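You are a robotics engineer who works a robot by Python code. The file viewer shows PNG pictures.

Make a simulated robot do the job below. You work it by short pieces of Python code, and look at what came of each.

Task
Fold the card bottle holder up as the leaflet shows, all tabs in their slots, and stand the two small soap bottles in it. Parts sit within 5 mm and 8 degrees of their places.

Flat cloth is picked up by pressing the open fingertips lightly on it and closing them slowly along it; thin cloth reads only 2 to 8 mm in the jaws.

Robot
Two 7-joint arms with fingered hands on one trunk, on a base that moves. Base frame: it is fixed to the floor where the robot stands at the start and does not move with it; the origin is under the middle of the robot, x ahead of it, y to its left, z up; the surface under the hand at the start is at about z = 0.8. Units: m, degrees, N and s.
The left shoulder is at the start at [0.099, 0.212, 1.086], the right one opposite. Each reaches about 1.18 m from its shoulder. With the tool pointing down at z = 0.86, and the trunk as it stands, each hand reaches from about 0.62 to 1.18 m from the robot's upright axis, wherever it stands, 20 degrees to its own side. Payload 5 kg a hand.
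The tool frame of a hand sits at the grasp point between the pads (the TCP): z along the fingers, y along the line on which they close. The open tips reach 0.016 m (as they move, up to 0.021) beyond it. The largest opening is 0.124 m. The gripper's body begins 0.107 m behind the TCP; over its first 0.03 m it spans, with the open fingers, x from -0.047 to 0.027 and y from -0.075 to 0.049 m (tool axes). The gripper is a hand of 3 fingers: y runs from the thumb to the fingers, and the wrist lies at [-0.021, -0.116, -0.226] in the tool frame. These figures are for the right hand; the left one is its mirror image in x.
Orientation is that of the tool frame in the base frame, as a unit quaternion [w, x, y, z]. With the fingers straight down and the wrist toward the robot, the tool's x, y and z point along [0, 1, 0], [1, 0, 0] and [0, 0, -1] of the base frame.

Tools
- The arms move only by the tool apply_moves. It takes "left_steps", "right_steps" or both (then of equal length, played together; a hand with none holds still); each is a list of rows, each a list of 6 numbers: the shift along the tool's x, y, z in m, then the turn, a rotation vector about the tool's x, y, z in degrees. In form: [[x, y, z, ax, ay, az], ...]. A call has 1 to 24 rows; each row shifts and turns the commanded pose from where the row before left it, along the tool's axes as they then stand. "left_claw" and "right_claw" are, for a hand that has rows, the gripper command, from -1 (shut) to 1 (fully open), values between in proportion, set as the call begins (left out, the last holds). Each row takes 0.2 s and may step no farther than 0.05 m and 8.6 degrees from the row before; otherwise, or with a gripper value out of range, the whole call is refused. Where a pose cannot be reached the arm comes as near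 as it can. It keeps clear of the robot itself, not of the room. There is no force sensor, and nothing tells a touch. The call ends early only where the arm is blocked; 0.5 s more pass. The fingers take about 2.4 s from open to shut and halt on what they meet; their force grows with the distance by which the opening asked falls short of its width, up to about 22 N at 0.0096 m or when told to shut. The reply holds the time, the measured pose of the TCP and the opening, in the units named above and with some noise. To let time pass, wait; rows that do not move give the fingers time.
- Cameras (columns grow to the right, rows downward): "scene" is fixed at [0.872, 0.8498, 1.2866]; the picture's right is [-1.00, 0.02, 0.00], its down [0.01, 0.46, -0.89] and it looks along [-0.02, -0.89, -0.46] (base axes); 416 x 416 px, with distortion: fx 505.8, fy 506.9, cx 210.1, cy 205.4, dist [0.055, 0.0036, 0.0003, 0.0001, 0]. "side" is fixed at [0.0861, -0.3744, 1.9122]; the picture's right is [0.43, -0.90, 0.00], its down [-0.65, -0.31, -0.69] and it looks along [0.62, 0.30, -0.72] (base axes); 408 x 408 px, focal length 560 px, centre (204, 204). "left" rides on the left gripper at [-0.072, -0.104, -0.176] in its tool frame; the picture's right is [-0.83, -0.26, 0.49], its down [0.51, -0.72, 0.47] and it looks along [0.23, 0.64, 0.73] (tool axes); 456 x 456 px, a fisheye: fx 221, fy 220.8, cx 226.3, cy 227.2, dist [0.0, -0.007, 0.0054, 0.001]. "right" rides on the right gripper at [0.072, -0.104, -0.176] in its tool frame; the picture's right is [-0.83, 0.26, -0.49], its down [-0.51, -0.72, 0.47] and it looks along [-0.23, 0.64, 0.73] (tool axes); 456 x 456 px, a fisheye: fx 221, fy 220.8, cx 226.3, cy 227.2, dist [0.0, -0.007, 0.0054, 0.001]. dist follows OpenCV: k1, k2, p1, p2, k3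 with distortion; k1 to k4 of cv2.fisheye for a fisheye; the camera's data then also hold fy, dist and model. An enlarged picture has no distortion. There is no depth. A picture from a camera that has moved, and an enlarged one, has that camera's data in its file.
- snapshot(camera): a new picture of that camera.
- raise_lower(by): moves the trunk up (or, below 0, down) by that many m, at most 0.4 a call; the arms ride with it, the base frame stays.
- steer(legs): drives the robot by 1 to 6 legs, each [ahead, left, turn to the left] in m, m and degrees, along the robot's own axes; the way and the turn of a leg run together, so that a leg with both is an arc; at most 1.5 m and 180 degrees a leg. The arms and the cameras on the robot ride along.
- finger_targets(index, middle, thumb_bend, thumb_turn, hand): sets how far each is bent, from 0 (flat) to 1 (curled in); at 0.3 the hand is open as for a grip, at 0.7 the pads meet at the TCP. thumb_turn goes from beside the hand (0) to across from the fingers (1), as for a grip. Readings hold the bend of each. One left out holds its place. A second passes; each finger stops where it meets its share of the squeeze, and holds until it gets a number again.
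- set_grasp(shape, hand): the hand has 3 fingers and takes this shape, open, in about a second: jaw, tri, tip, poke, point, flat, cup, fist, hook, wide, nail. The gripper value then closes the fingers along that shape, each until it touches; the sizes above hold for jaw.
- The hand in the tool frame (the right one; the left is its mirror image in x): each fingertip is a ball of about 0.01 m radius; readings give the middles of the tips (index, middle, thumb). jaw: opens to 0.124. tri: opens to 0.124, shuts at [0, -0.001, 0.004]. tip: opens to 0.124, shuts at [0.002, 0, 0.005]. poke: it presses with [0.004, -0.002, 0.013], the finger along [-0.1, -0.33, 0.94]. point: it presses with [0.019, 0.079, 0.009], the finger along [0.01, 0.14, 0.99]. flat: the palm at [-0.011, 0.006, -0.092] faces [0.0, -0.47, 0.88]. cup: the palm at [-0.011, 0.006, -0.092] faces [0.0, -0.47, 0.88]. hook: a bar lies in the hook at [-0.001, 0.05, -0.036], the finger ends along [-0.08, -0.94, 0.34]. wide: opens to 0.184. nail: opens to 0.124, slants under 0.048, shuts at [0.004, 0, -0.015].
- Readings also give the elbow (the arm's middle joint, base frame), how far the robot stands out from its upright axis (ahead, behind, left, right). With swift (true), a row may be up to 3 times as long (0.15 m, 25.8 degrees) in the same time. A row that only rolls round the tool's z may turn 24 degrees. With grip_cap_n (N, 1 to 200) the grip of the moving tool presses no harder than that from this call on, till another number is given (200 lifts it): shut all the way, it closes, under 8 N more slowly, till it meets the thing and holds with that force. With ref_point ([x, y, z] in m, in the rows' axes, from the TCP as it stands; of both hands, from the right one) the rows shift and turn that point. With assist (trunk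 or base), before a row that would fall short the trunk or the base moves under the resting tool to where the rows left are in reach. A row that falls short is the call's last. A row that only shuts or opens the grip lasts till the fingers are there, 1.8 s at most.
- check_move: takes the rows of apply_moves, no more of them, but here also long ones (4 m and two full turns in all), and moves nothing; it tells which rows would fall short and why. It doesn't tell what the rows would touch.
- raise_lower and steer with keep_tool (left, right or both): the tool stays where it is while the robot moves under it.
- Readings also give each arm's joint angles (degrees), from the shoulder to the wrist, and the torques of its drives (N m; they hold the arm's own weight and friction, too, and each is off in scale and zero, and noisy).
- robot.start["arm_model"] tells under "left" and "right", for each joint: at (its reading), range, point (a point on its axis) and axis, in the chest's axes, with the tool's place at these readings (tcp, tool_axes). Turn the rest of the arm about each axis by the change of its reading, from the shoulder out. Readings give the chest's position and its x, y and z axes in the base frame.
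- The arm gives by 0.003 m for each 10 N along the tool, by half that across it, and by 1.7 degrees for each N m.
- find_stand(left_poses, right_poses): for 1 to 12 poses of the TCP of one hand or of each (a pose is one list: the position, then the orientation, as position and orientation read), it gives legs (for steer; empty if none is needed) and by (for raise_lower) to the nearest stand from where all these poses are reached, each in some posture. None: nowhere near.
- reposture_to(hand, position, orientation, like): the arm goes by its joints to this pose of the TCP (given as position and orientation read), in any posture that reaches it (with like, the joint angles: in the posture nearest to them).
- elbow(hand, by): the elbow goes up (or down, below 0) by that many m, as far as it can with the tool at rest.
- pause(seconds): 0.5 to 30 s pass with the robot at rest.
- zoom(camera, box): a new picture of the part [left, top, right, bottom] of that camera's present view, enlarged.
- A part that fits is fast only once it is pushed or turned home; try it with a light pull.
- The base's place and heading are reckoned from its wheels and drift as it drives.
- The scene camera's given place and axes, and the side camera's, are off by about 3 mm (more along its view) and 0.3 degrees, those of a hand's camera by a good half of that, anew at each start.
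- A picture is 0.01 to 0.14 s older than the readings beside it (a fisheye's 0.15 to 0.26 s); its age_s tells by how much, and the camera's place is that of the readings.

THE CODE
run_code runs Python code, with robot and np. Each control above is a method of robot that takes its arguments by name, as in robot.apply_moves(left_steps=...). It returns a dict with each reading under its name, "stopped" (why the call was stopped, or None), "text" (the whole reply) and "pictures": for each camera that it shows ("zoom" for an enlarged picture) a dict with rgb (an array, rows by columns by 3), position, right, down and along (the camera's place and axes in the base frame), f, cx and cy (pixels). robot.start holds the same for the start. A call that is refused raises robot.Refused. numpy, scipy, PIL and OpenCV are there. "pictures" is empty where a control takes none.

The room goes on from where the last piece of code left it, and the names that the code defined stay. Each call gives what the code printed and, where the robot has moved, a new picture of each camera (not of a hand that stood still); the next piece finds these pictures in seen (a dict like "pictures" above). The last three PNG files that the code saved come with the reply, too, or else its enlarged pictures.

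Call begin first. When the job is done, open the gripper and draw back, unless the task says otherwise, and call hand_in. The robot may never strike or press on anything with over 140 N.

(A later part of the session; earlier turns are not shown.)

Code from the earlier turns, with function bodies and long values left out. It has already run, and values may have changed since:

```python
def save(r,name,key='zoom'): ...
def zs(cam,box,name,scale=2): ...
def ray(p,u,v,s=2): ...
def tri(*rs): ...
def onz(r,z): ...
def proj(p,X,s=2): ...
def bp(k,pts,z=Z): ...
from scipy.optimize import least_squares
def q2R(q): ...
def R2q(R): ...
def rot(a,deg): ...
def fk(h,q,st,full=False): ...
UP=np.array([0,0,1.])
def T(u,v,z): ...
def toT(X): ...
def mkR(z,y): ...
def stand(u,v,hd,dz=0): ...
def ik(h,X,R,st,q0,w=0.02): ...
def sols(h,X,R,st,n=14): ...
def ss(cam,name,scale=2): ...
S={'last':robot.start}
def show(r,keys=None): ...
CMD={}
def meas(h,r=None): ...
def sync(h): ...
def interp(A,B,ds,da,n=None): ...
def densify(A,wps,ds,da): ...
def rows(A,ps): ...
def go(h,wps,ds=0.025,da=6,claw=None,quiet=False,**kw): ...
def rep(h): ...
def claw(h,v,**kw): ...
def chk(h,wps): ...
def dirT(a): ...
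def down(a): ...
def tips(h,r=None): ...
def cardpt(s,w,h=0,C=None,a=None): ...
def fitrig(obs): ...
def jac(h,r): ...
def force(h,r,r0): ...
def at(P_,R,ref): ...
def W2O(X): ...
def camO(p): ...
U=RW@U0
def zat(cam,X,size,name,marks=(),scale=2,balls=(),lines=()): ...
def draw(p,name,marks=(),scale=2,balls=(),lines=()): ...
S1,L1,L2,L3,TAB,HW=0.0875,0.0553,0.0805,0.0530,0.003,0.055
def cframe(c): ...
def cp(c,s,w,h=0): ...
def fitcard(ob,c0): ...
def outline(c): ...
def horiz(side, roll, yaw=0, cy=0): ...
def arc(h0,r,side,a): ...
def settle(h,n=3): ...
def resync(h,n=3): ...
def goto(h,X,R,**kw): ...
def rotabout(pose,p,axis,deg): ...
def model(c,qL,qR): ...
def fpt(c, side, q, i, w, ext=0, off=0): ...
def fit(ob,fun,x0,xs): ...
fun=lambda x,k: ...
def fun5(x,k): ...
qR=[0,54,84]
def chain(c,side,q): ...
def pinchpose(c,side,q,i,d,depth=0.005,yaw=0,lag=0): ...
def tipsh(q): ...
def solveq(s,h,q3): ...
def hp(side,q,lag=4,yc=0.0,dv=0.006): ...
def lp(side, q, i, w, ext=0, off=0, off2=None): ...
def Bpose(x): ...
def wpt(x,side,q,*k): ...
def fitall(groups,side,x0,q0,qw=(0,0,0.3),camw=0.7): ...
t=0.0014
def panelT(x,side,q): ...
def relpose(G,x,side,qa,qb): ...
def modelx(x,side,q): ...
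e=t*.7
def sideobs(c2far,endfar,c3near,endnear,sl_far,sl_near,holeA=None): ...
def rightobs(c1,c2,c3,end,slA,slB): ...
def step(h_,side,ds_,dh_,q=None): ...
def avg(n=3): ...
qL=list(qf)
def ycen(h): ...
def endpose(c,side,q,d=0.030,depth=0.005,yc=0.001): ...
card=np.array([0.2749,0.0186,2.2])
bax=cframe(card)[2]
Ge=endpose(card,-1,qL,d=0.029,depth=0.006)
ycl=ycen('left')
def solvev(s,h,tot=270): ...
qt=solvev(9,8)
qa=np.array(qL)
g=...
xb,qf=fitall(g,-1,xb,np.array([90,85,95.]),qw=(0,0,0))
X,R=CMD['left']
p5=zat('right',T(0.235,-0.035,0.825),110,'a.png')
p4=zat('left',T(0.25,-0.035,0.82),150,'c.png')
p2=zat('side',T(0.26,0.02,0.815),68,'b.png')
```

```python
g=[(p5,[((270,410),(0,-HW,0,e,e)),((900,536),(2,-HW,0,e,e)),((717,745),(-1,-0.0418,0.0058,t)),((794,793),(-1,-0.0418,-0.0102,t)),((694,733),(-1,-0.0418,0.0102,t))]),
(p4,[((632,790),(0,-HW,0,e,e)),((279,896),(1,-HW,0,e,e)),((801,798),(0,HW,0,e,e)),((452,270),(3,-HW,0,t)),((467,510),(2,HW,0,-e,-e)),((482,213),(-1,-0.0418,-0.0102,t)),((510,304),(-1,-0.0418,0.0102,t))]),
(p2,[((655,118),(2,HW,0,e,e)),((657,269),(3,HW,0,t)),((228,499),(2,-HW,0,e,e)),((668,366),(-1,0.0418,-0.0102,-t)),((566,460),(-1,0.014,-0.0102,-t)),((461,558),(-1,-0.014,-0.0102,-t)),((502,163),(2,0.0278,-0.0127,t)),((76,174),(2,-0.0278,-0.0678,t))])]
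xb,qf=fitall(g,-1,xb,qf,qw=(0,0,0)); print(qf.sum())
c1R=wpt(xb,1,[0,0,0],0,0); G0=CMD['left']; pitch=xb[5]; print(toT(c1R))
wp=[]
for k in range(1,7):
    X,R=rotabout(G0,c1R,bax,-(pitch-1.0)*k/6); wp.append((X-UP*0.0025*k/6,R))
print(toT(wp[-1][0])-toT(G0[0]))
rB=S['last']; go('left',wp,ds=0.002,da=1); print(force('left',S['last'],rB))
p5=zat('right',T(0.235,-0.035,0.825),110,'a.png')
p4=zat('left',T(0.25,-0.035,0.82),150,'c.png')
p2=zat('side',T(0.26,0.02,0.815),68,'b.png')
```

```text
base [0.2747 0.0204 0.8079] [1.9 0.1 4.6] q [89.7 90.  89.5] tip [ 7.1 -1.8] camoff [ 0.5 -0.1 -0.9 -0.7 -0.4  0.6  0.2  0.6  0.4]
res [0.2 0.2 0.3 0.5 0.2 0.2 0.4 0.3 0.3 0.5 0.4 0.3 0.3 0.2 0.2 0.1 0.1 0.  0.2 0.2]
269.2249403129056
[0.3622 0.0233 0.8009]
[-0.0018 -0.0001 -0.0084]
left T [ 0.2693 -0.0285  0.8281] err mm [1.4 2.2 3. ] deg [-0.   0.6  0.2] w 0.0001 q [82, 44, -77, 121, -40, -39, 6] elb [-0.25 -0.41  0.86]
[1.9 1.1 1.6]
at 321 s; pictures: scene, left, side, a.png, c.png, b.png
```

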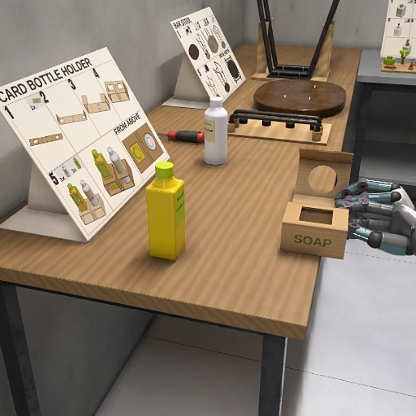

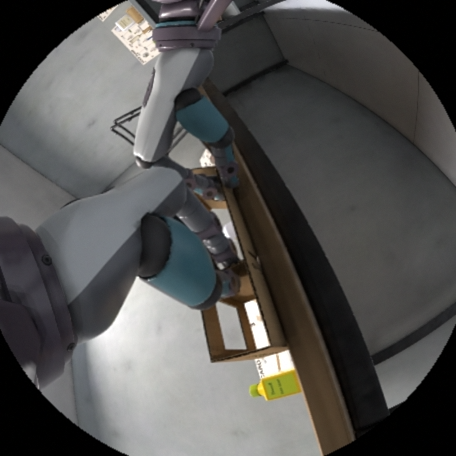

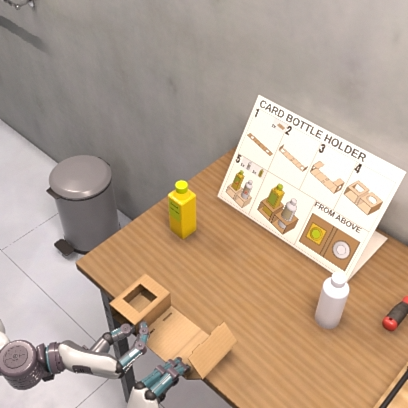

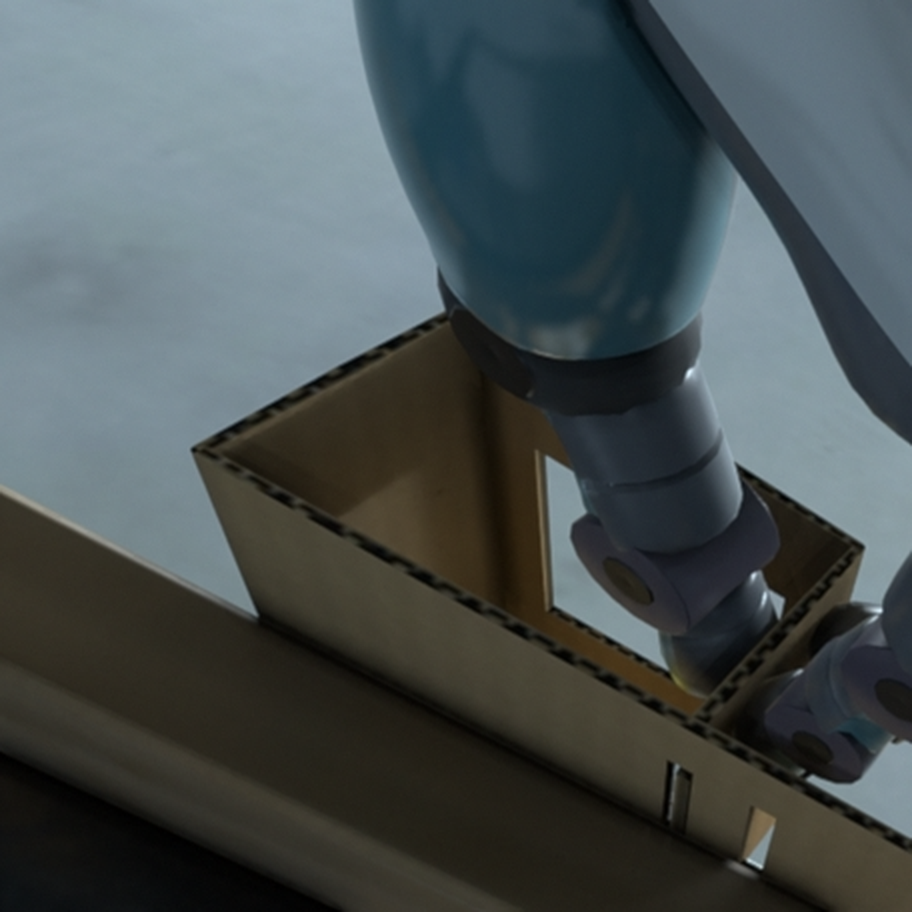

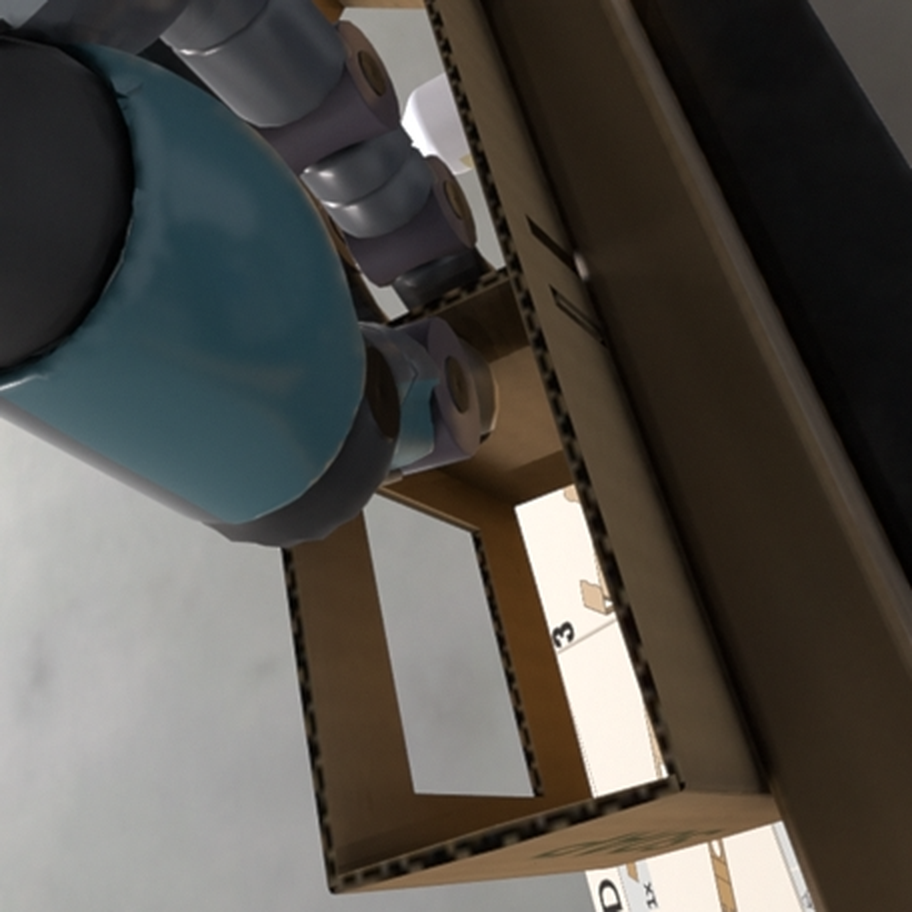

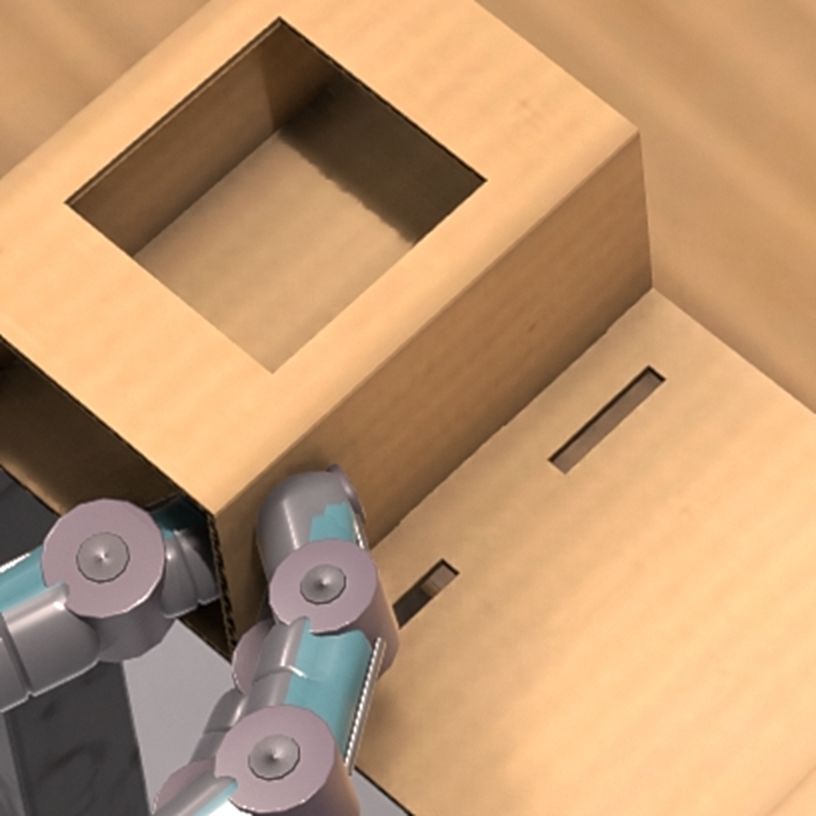

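```python
X,R=CMD['left']; go('left',[(X-UP*0.0015,R)],ds=0.001); rA=avg(4); print(force('left',rA,rB))
go('left',[(X+UP*0.001,R)],ds=0.001)
claw('left',-0.55)
X,R=CMD['left']; go('left',[(X-bax*0.045+UP*0.003,R)],ds=0.008)
p5=zat('right',T(0.235,-0.035,0.825),110,'a.png')
p4=zat('left',T(0.25,-0.035,0.82),130,'c.png')
p2=zat('side',T(0.26,0.02,0.815),68,'b.png')
```

```text
left T [ 0.2695 -0.0286  0.8284] err mm [1.6 2.1 4.8] deg [0.  0.6 0.1] w 0.0001 q [82, 44, -77, 121, -40, -39, 7] elb [-0.25 -0.41  0.87]
[4.2 3.3 3. ]
left T [ 0.2706 -0.0286  0.8271] err mm [2.7 2.1 1. ] deg [-0.1  0.1  0.1] w 0.0001 q [83, 44, -78, 121, -39, -39, 7] elb [-0.25 -0.41  0.87]
left w 0.0287 [0.61, 0.61, 0.61, 1.0] [[-0.0084, 0.0229, 0.0054], [0.0151, 0.0226, 0.004], [-0.0003, -0.0245, 0.0024]] None
left T [ 0.2719 -0.0731  0.8291] err mm [2.3 2.5 0. ] deg [0.1 0.2 0.1] w 0.029 q [81, 46, -79, 126, -40, -43, 4] elb [-0.26 -0.43  0.86]
at 327 s; pictures: scene, left, side, a.png, c.png, b.png
```

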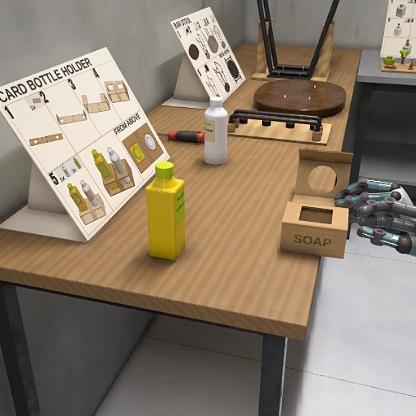

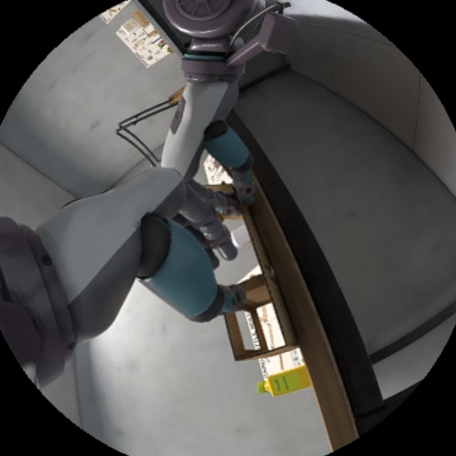

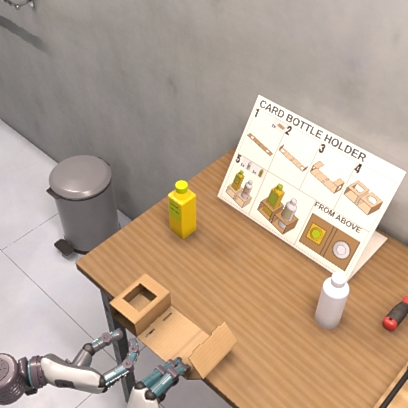

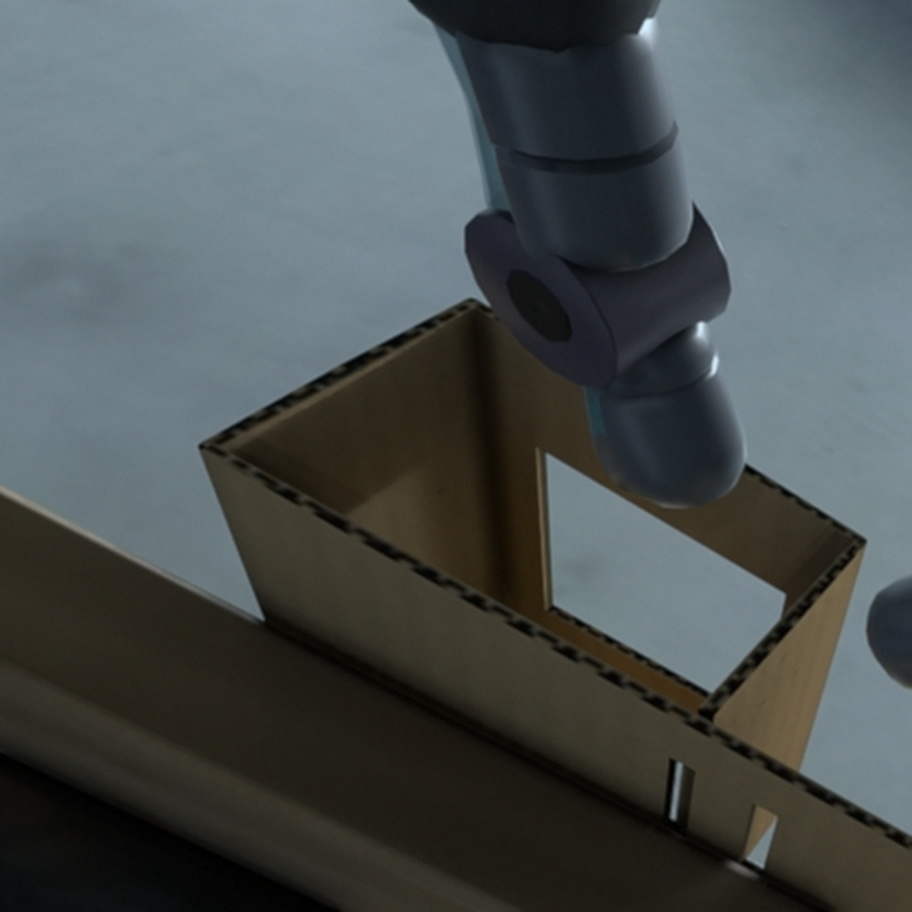

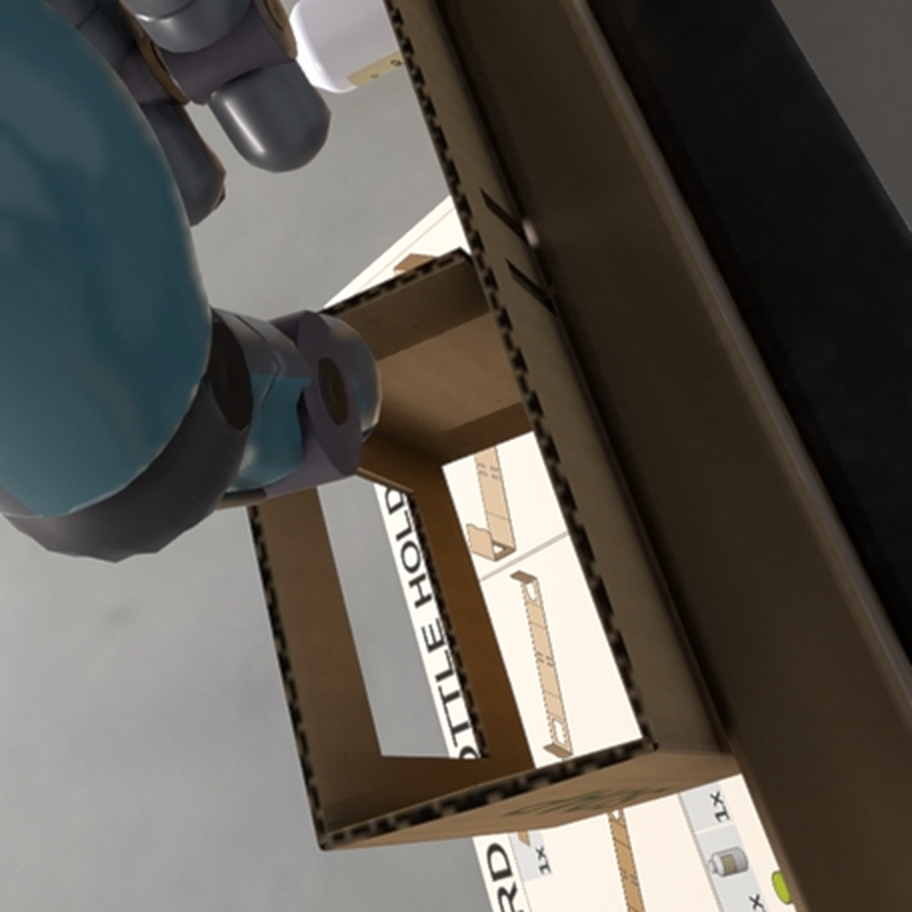

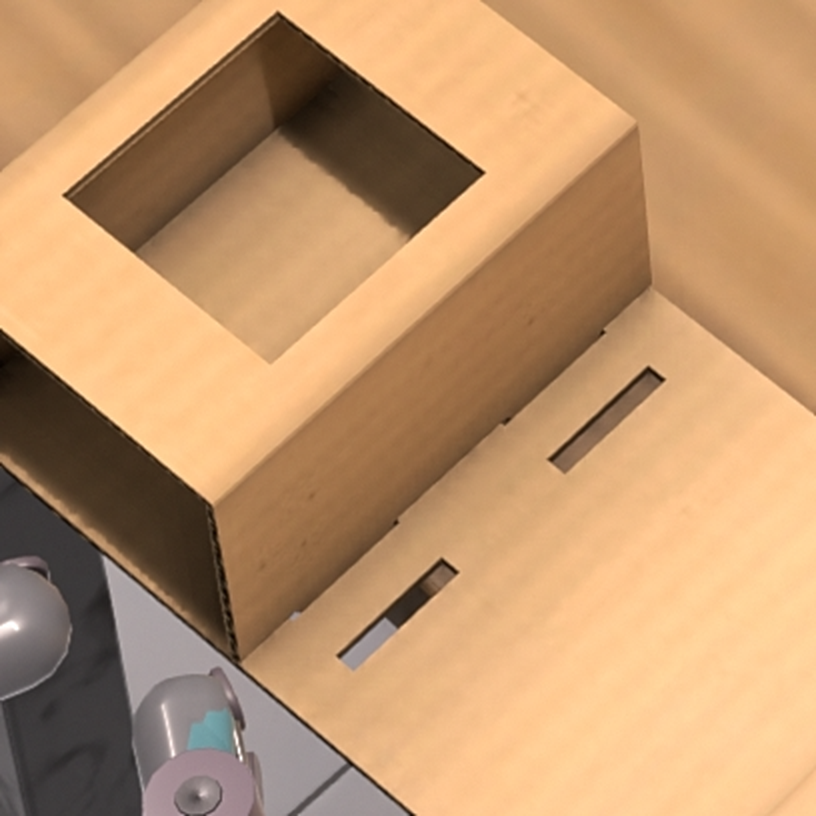

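```python
g=[(p5,[((199,447),(0,-HW,0,e,e)),((473,299),(1,-HW,0,e,e)),((866,540),(2,-HW,0,e,e)),((694,769),(-1,-0.0418,0.0058,t)),((777,815),(-1,-0.0418,-0.0102,t)),((670,757),(-1,-0.0418,0.0102,t))]),
(p4,[((656,749),(0,-HW,0,e,e)),((320,851),(1,-HW,0,e,e)),((461,249),(3,-HW,0,t)),((443,466),(2,HW,0,-e,-e)),((480,188),(-1,-0.0418,-0.0102,t)),((509,272),(-1,-0.0418,0.0102,t))]),
(p2,[((637,124),(2,HW,0,e,e)),((652,283),(3,HW,0,t)),((216,503),(2,-HW,0,e,e)),((240,659),(3,-HW,0,t)),((665,379),(-1,0.0418,-0.0102,-t)),((353,671),(-1,-0.0418,-0.0102,-t)),((486,173),(2,0.0278,-0.0127,t)),((63,196),(2,-0.0278,-0.0678,t))])]
xb,qf=fitall(g,-1,xb,qf,qw=(0,0,0)); print(qf.sum())
S['last']=robot.pause(seconds=20)
p2=zat('side',T(0.26,0.02,0.815),68,'b.png')
```

```text
base [0.2749 0.0195 0.8025] [2.  0.1 0.5] q [89.8 89.7 90.5] tip [ 7.8 -1.6] camoff [-0.3 -0.3 -0.2  0.6 -0.1  0.1 -0.3  0.4  0.2]
res [0.1 0.5 0.4 0.2 0.3 0.2 0.7 0.2 0.3 0.4 0.4 1.3 0.5 0.2 0.6 0.4 0.3 0.1 0.3 0.3]
270.0674173890347
at 347 s; pictures: scene, side, b.png
```

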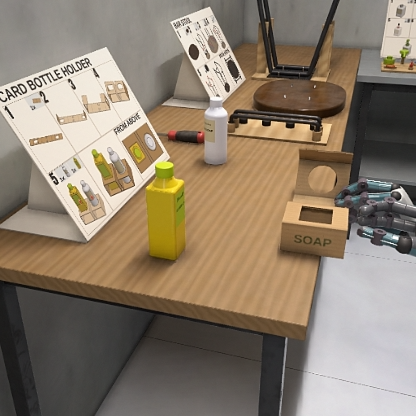

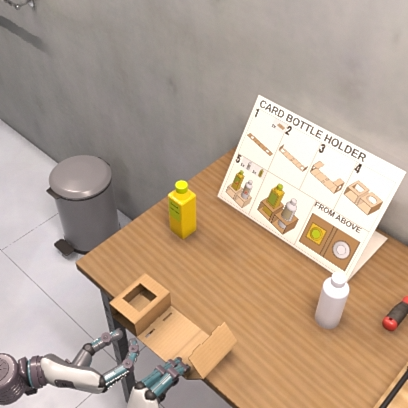

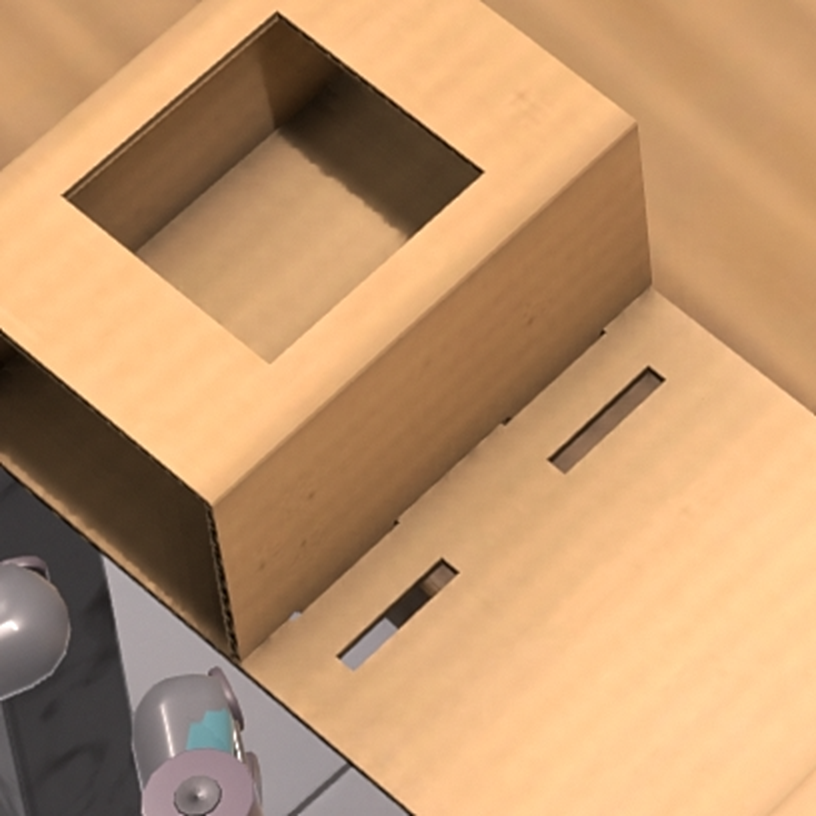

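```python
card=np.array([0.2749,0.0195,2.0]); bax=cframe(card)[2]; qL=[90,90,90]
Gh=(cp(card,-0.046,-HW+0.005,-0.002),rot(U,-1.5)@horiz(-1,0,0,card[2]))
go('left',[(T(0.235,-0.082,0.82),horiz(-1,45))],da=5,claw=-0.62); goto('left',Gh[0]-bax*0.04,Gh[1],da=5)
p4=zat('left',T(0.25,-0.035,0.82),150,'c.png',lines=model(card,qL,qR))
go('left',[Gh],ds=0.008); print(S['last']['left_fingertips'])
p2=zat('side',T(0.26,0.0,0.815),90,'b.png')
p5=zat('right',T(0.235,-0.035,0.825),110,'a.png')
```

```text
left T [ 0.2376 -0.0809  0.8204] err mm [2.6 1.1 0.4] deg [-0.1  0.2  0.2] w 0.0253 q [61, 44, -64, 119, -87, -44, 68] elb [-0.25 -0.51  0.78]
left T [ 0.2335 -0.0709  0.8001] err mm [ 1.5  1.2 -0.4] deg [ 0.1 -0.2  0. ] w 0.0252 q [55, 31, -61, 109, -96, -68, 105] elb [-0.16 -0.53  0.71]
left T [ 0.2315 -0.0309  0.8   ] err mm [ 0.8  1.2 -0.5] deg [ 1.4 -2.1  0.4] w 0.0252 q [58, 31, -60, 106, -93, -65, 108] elb [-0.16 -0.5   0.72]
[[-0.0083, 0.0218, 0.0048], [0.015, 0.0223, 0.004], [0.0002, -0.0226, 0.0029]]
at 355 s; pictures: scene, right, left, side, c.png, b.png, a.png
```

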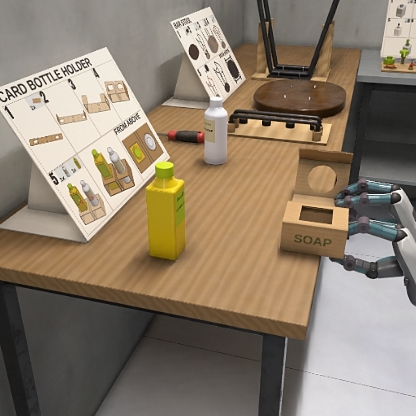

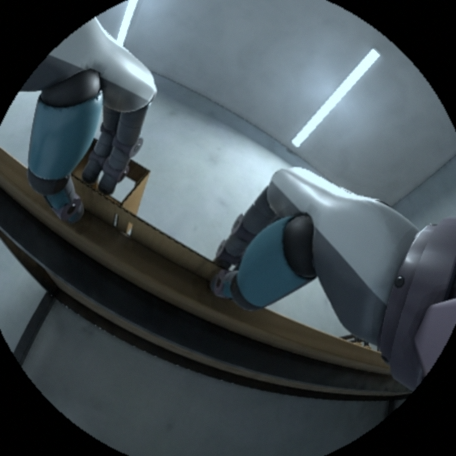

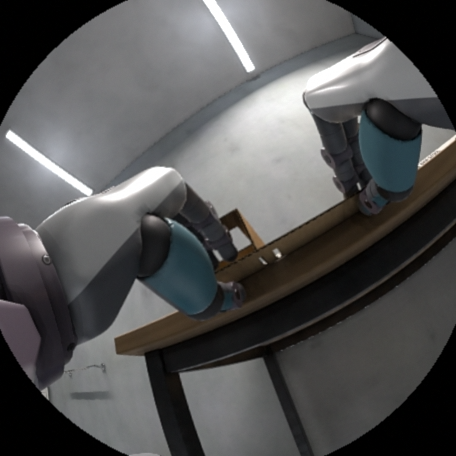

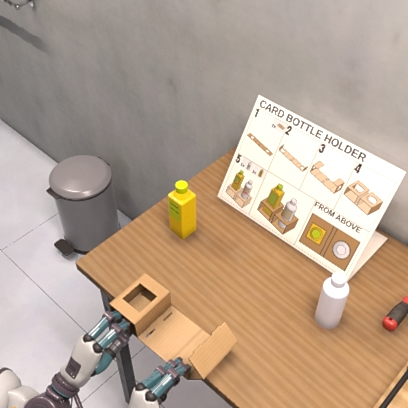

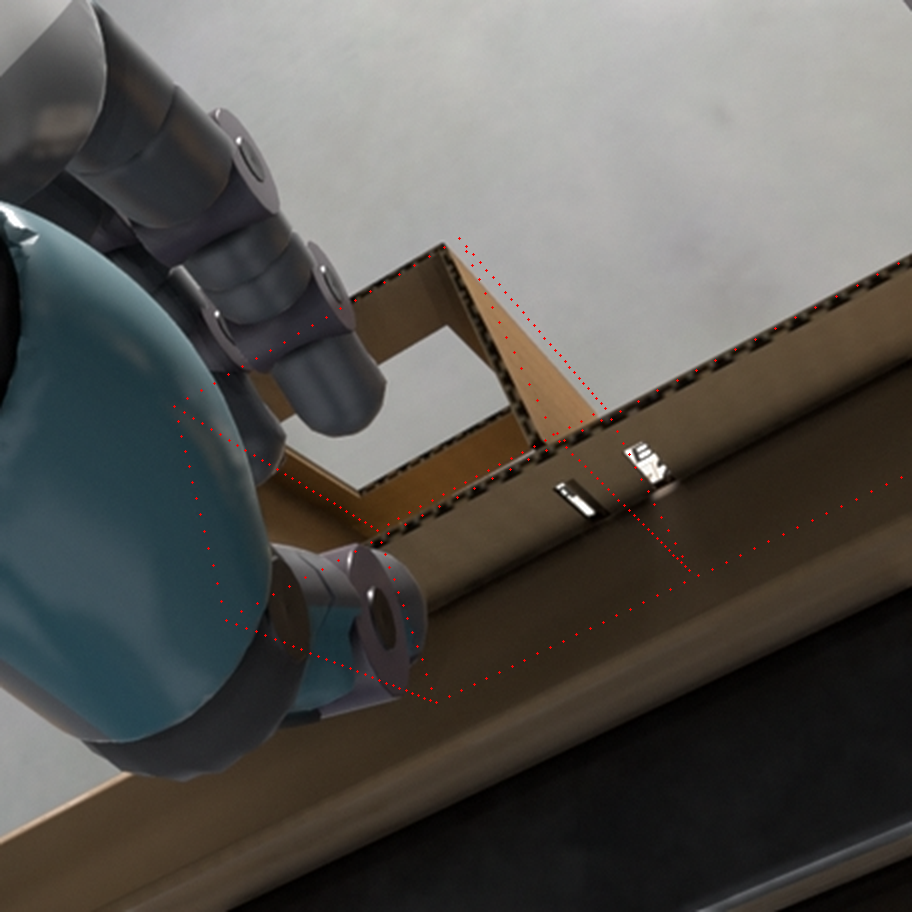

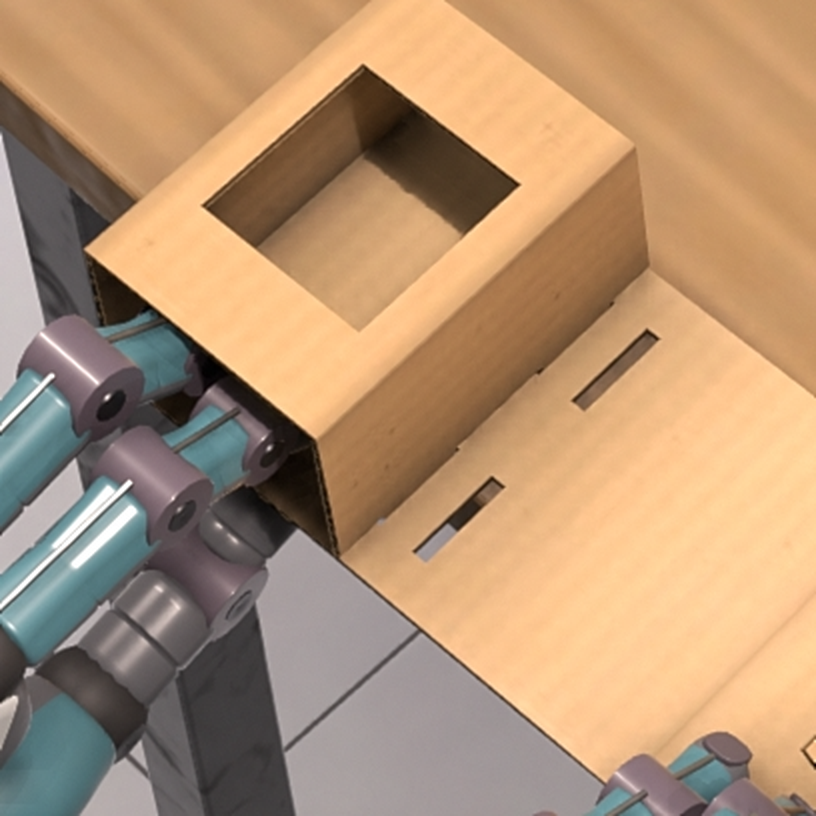

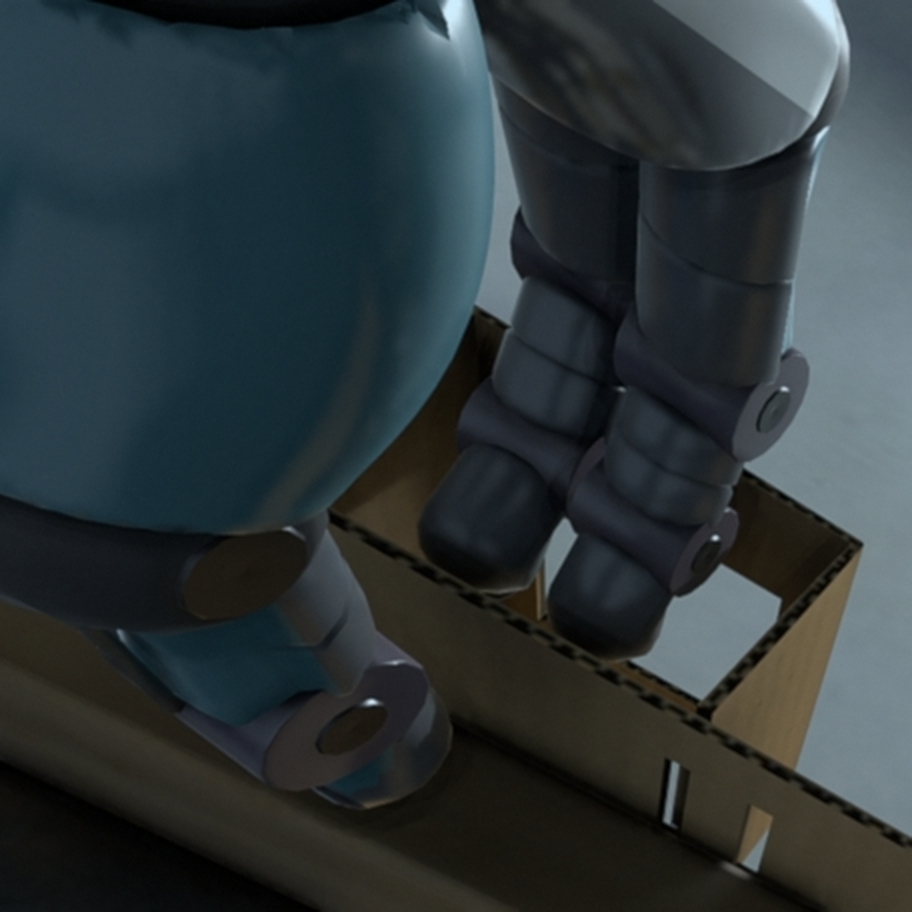

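```python
claw('right',-0.45)
X,R=CMD['right']; go('right',[(X-bax*0.045,R),(X-bax*0.05+U*0.06+UP*0.03,R)],ds=0.01)
X,R=CMD['left']; go('left',[(X-U*0.003,R)]); rep('left')
claw('left',-1); ycl=ycen('left'); print('yc',ycl,meas('left')[0][2])
X,R=CMD['left']; go('left',[(X+UP*(0.8012-ycl-meas('left')[0][2]),R)],ds=0.002)
p1=zat('scene',T(0.3,0.0,0.85),150,'a.png')
p2=zat('side',T(0.36,0.02,0.83),120,'b.png')
p4=zat('left',T(0.38,-0.035,0.85),170,'c.png')
```

```text
right w 0.0337 [0.59, 0.59, 0.58, 1.0] [[0.0077, 0.0268, 0.0047], [-0.0157, 0.0266, 0.0048], [-0.0001, -0.0284, 0.0039]] None
right T [ 0.4508 -0.0747  0.8322] err mm [ 2.   1.3 -1. ] deg [-0.1  0.3 -0.1] w 0.0332 q [26, 12, -8, 116, 33, 22, -26] elb [ 0.57 -0.73  0.64]
left T [ 0.2275 -0.0296  0.7987] err mm [-0.2  2.4 -1.8] deg [-0.  -0.3  0. ] w 0.0251 q [58, 30, -60, 105, -95, -66, 108] elb [-0.16 -0.5   0.72]
left T [ 0.2275 -0.0296  0.7987] err mm [-0.2  2.4 -1.8] deg [-0.  -0.3  0. ] w 0.0251 q [58, 30, -60, 105, -95, -66, 108] elb [-0.16 -0.5   0.72]
left w 0.0003 [0.7, 0.71, 0.69, 1.0] [[-0.0115, 0.0073, 0.0052], [0.016, 0.0078, 0.0033], [-0.002, -0.011, 0.0028]] None
yc -0.0016249999999999997 0.8013
left T [ 0.2277 -0.0304  0.8023] err mm [0.1 1.7 0.3] deg [-0.3 -0.1 -0.2] w 0.0003 q [58, 30, -60, 105, -95, -67, 108] elb [-0.16 -0.5   0.72]
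at 363 s; pictures: scene, right, left, side, a.png, b.png, c.png
```

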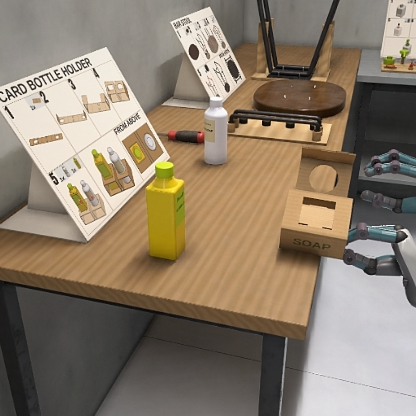

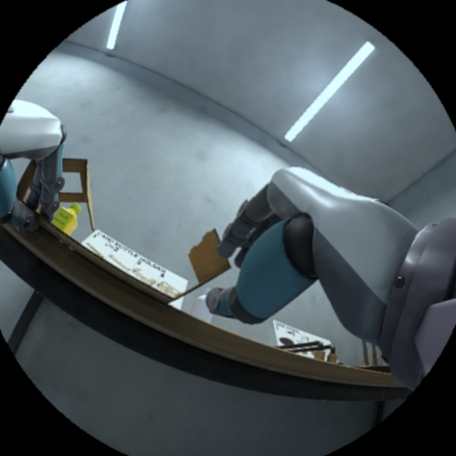

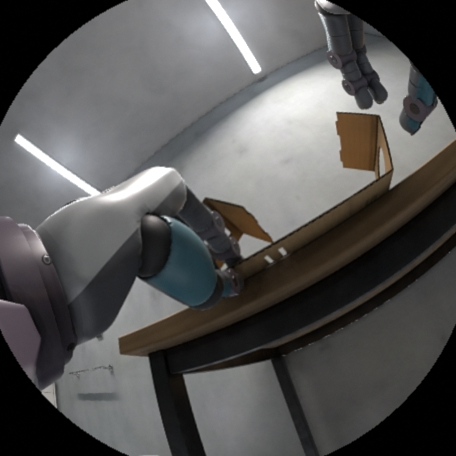

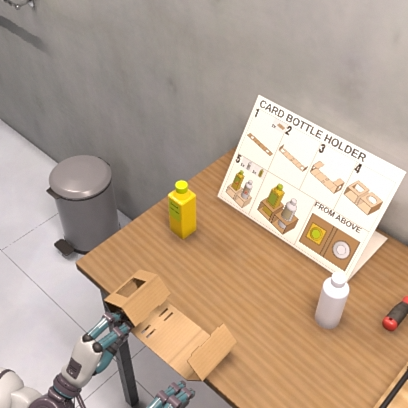

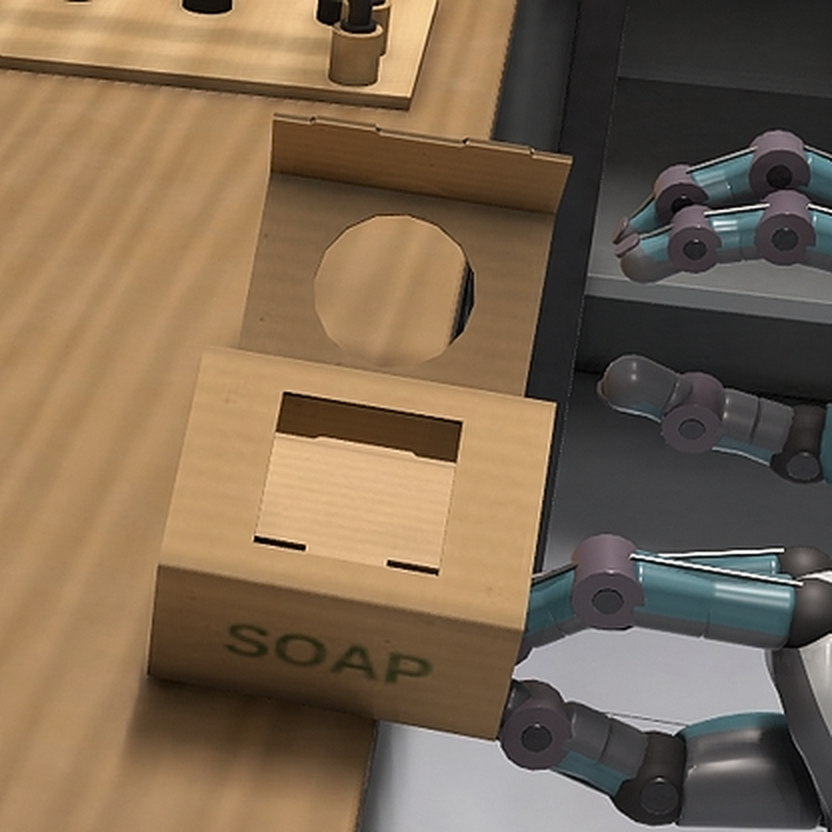

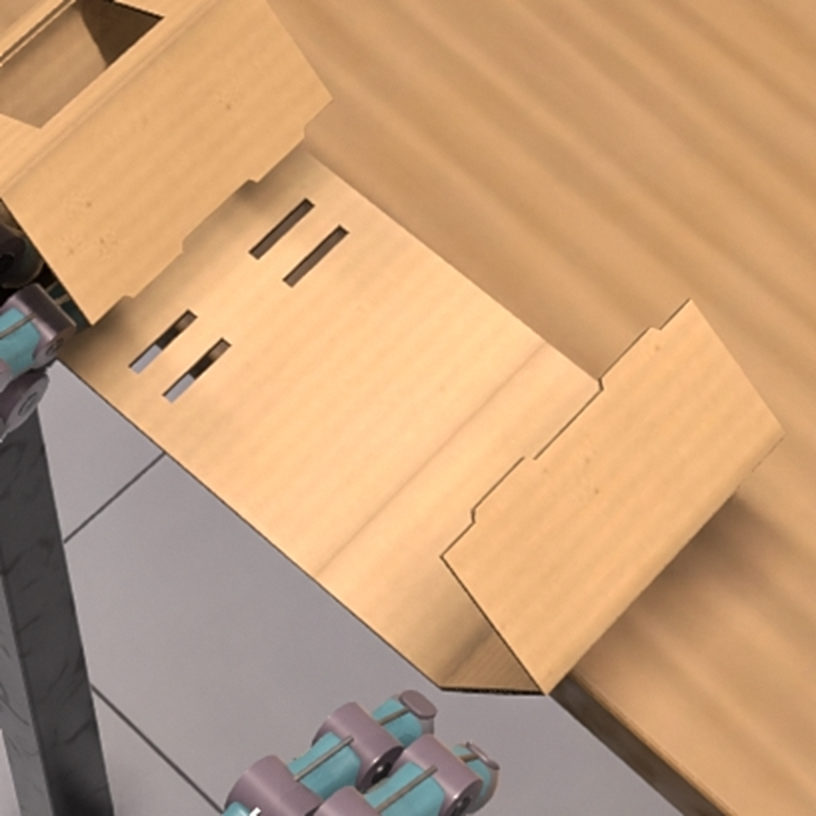

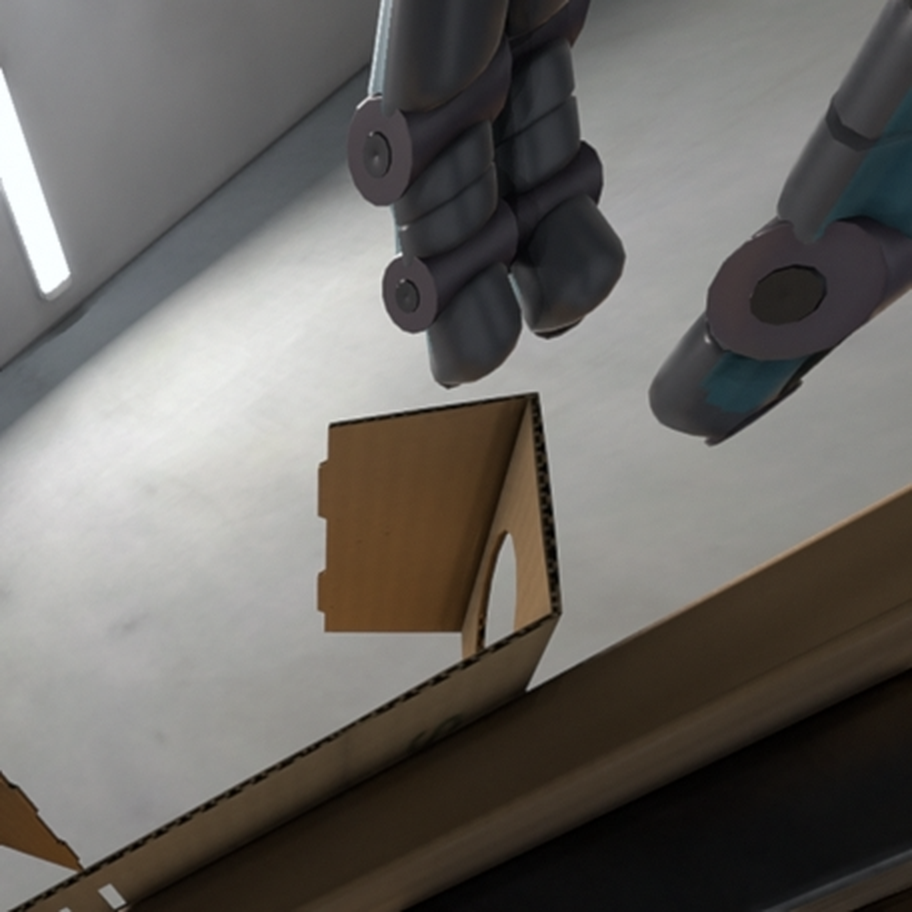

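```python
p5=zat('right',T(0.24,-0.035,0.85),130,'a.png')
p6=zat('side',T(0.24,0.02,0.84),100,'b.png')
g=[(p1,[((148,675),(0,HW,0,e,e)),((499,738),(0,-HW,0,e,e)),((158,564),(1,HW,0,e,e)),((524,630),(1,-HW,0,e,e)),((203,349),(2,HW,0,e,e)),((555,404),(2,-HW,0,e,e))]),
(p2,[((333,98),(3,HW,0,t)),((90,324),(3,-HW,0,t)),((349,232),(-1,0.0418,-0.0102,-t)),((172,402),(-1,-0.0418,-0.0102,-t)),((307,198),(-1,0.0418,0.0102,-t)),((164,17),(2,0.0278,-0.0127,t))])]
xb,qf=fitall(g,-1,xb,np.array([70,80,80.]),qw=(0,0,0))
g=[(p4,[((560,613),(1,-HW,0,e,e)),((538,392),(2,-HW,0,e,e)),((329,424),(3,-HW,0,t)),((325,631),(3,HW,0,-t)),((462,631),(2,HW,0,-e,-e)),((111,884),(-1,-0.0418,0.0102,t))]),
(p2,[((692,300),(3,HW,0,t)),((442,557),(3,-HW,0,t)),((784,433),(2,HW,0,e,e)),((547,695),(2,-HW,0,e,e)),((442,690),(1,-HW,0,e,e)),((349,232),(-1,0.0418,0.0102,-t)),((172,402),(-1,-0.0418,0.0102,-t))]),
(p1,[((273,117),(3,HW,0,0)),((573,159),(3,-HW,0,0)),((272,172),(2,HW,0,-e,-e)),((556,213),(2,-HW,0,-e,-e))])]
xb2,qf2=fitall(g,1,xb,np.array([0,54,84.]),qw=(0.3,0,0))
```

```text
base [0.276  0.0205 0.8014] [1.6 2.9 0.9] q [66.1 83.1 80.5] tip [ 5.1 47.4] camoff [ 1.1 -0.4  0.5 -1.1  0.4 -0.5]
res [0.3 0.4 0.7 0.4 0.4 0.2 0.7 0.3 0.1 0.1 0.4 0.2]
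base [0.2751 0.0208 0.8014] [ 1.6  3.7 -0.6] q [-0.1 54.  80.7] tip [150.9 103.1] camoff [-0.1 -0.1 -1.5 -0.9  0.8  0.1  1.  -0.7  1.4]
res [0.8 1.  0.4 1.3 1.  0.3 0.9 0.4 0.9 0.6 0.3 0.4 0.2 1.5 0.2 1.  1.1]
at 363 s; pictures: a.png, b.png
```

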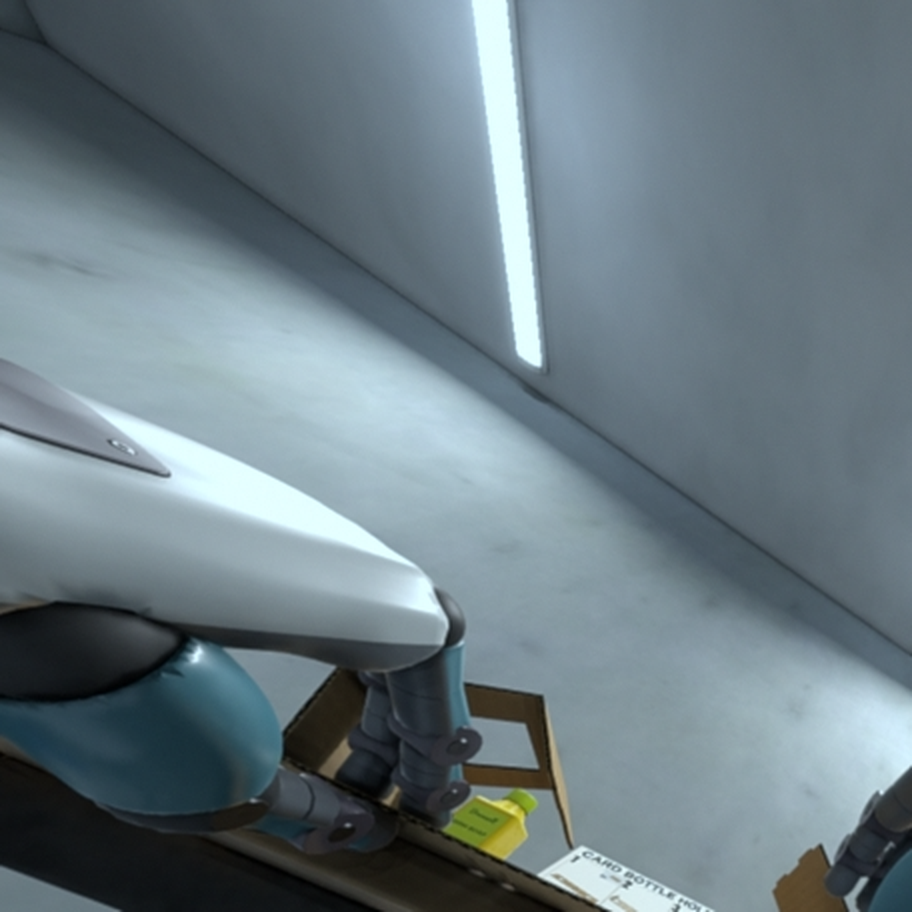

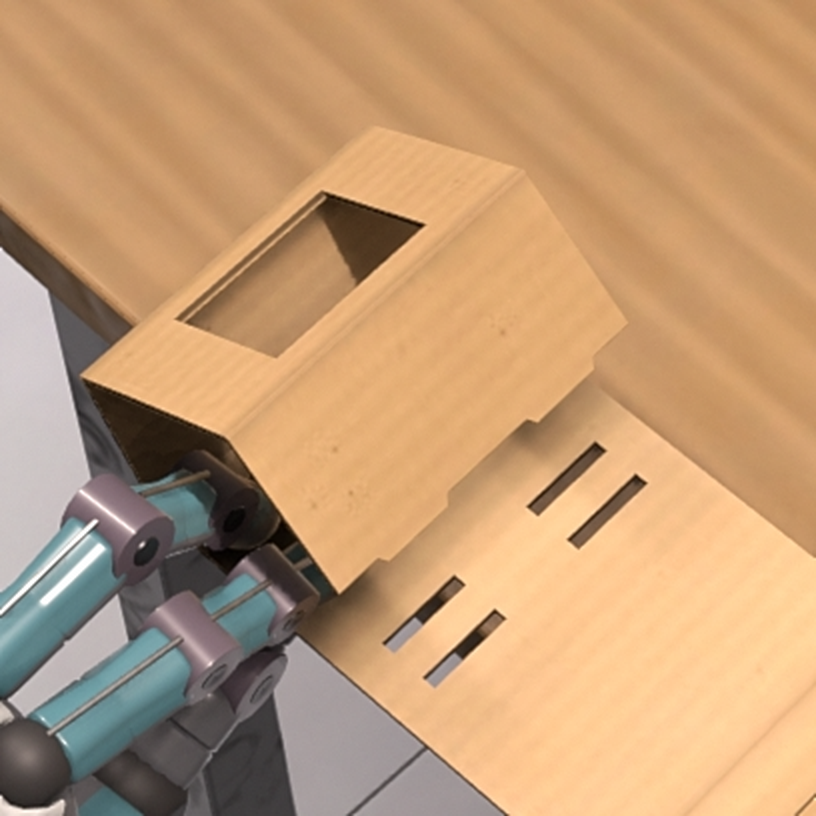

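```python
X,R=CMD['left']; go('left',[(X+UP*0.002,R)],ds=0.002)
card=np.array([0.2755,0.0205,1.6]); bax=cframe(card)[2]; qL=[66,83,80.5]; qR=[0,54,81]
Ge=endpose(card,1,qR,d=0.033,depth=0.003,yc=-0.001); print(toT(Ge[0]))
chk('right',[(Ge[0]-bax*0.045,Ge[1]),Ge]+[endpose(card,1,[0,54,a],d=0.033,depth=0.003) for a in (100,120,135)])
goto('right',Ge[0]-bax*0.045,Ge[1],da=5)
p5=zat('right',Ge[0]-UP*0.02,170,'a.png',lines=model(card,qL,qR))
go('right',[Ge],ds=0.008)
p4=zat('left',Ge[0]-UP*0.03,130,'c.png',lines=model(card,qL,qR))
p2=zat('side',Ge[0],90,'b.png',lines=model(card,qL,qR))
```

```text
left T [ 0.2278 -0.03    0.8027] err mm [ 0.1  2.1 -1.3] deg [-0.1 -0.2 -0.1] w 0.0003 q [58, 30, -60, 105, -95, -66, 108] elb [-0.16 -0.5   0.72]
[ 0.4445 -0.0268  0.8899]
every row is in reach
right fingertips at the last pose, as now bent (base frame): [[0.568, -0.118, 0.885], [0.561, -0.141, 0.889], [0.562, -0.134, 0.832]]
right T [ 0.4431 -0.0721  0.8914] err mm [-2.7 -0.3  1.5] deg [ 0.  -0.  -0.1] w 0.0332 q [34, 13, -22, 122, 90, 48, -51] elb [ 0.57 -0.67  0.64]
right T [ 0.4438 -0.0265  0.8914] err mm [-0.7  0.3  1.5] deg [ 0.  -0.  -0.1] w 0.0332 q [38, 11, -21, 116, 91, 47, -50] elb [ 0.56 -0.63  0.64]
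at 371 s; pictures: scene, right, left, side, a.png, c.png, b.png
```

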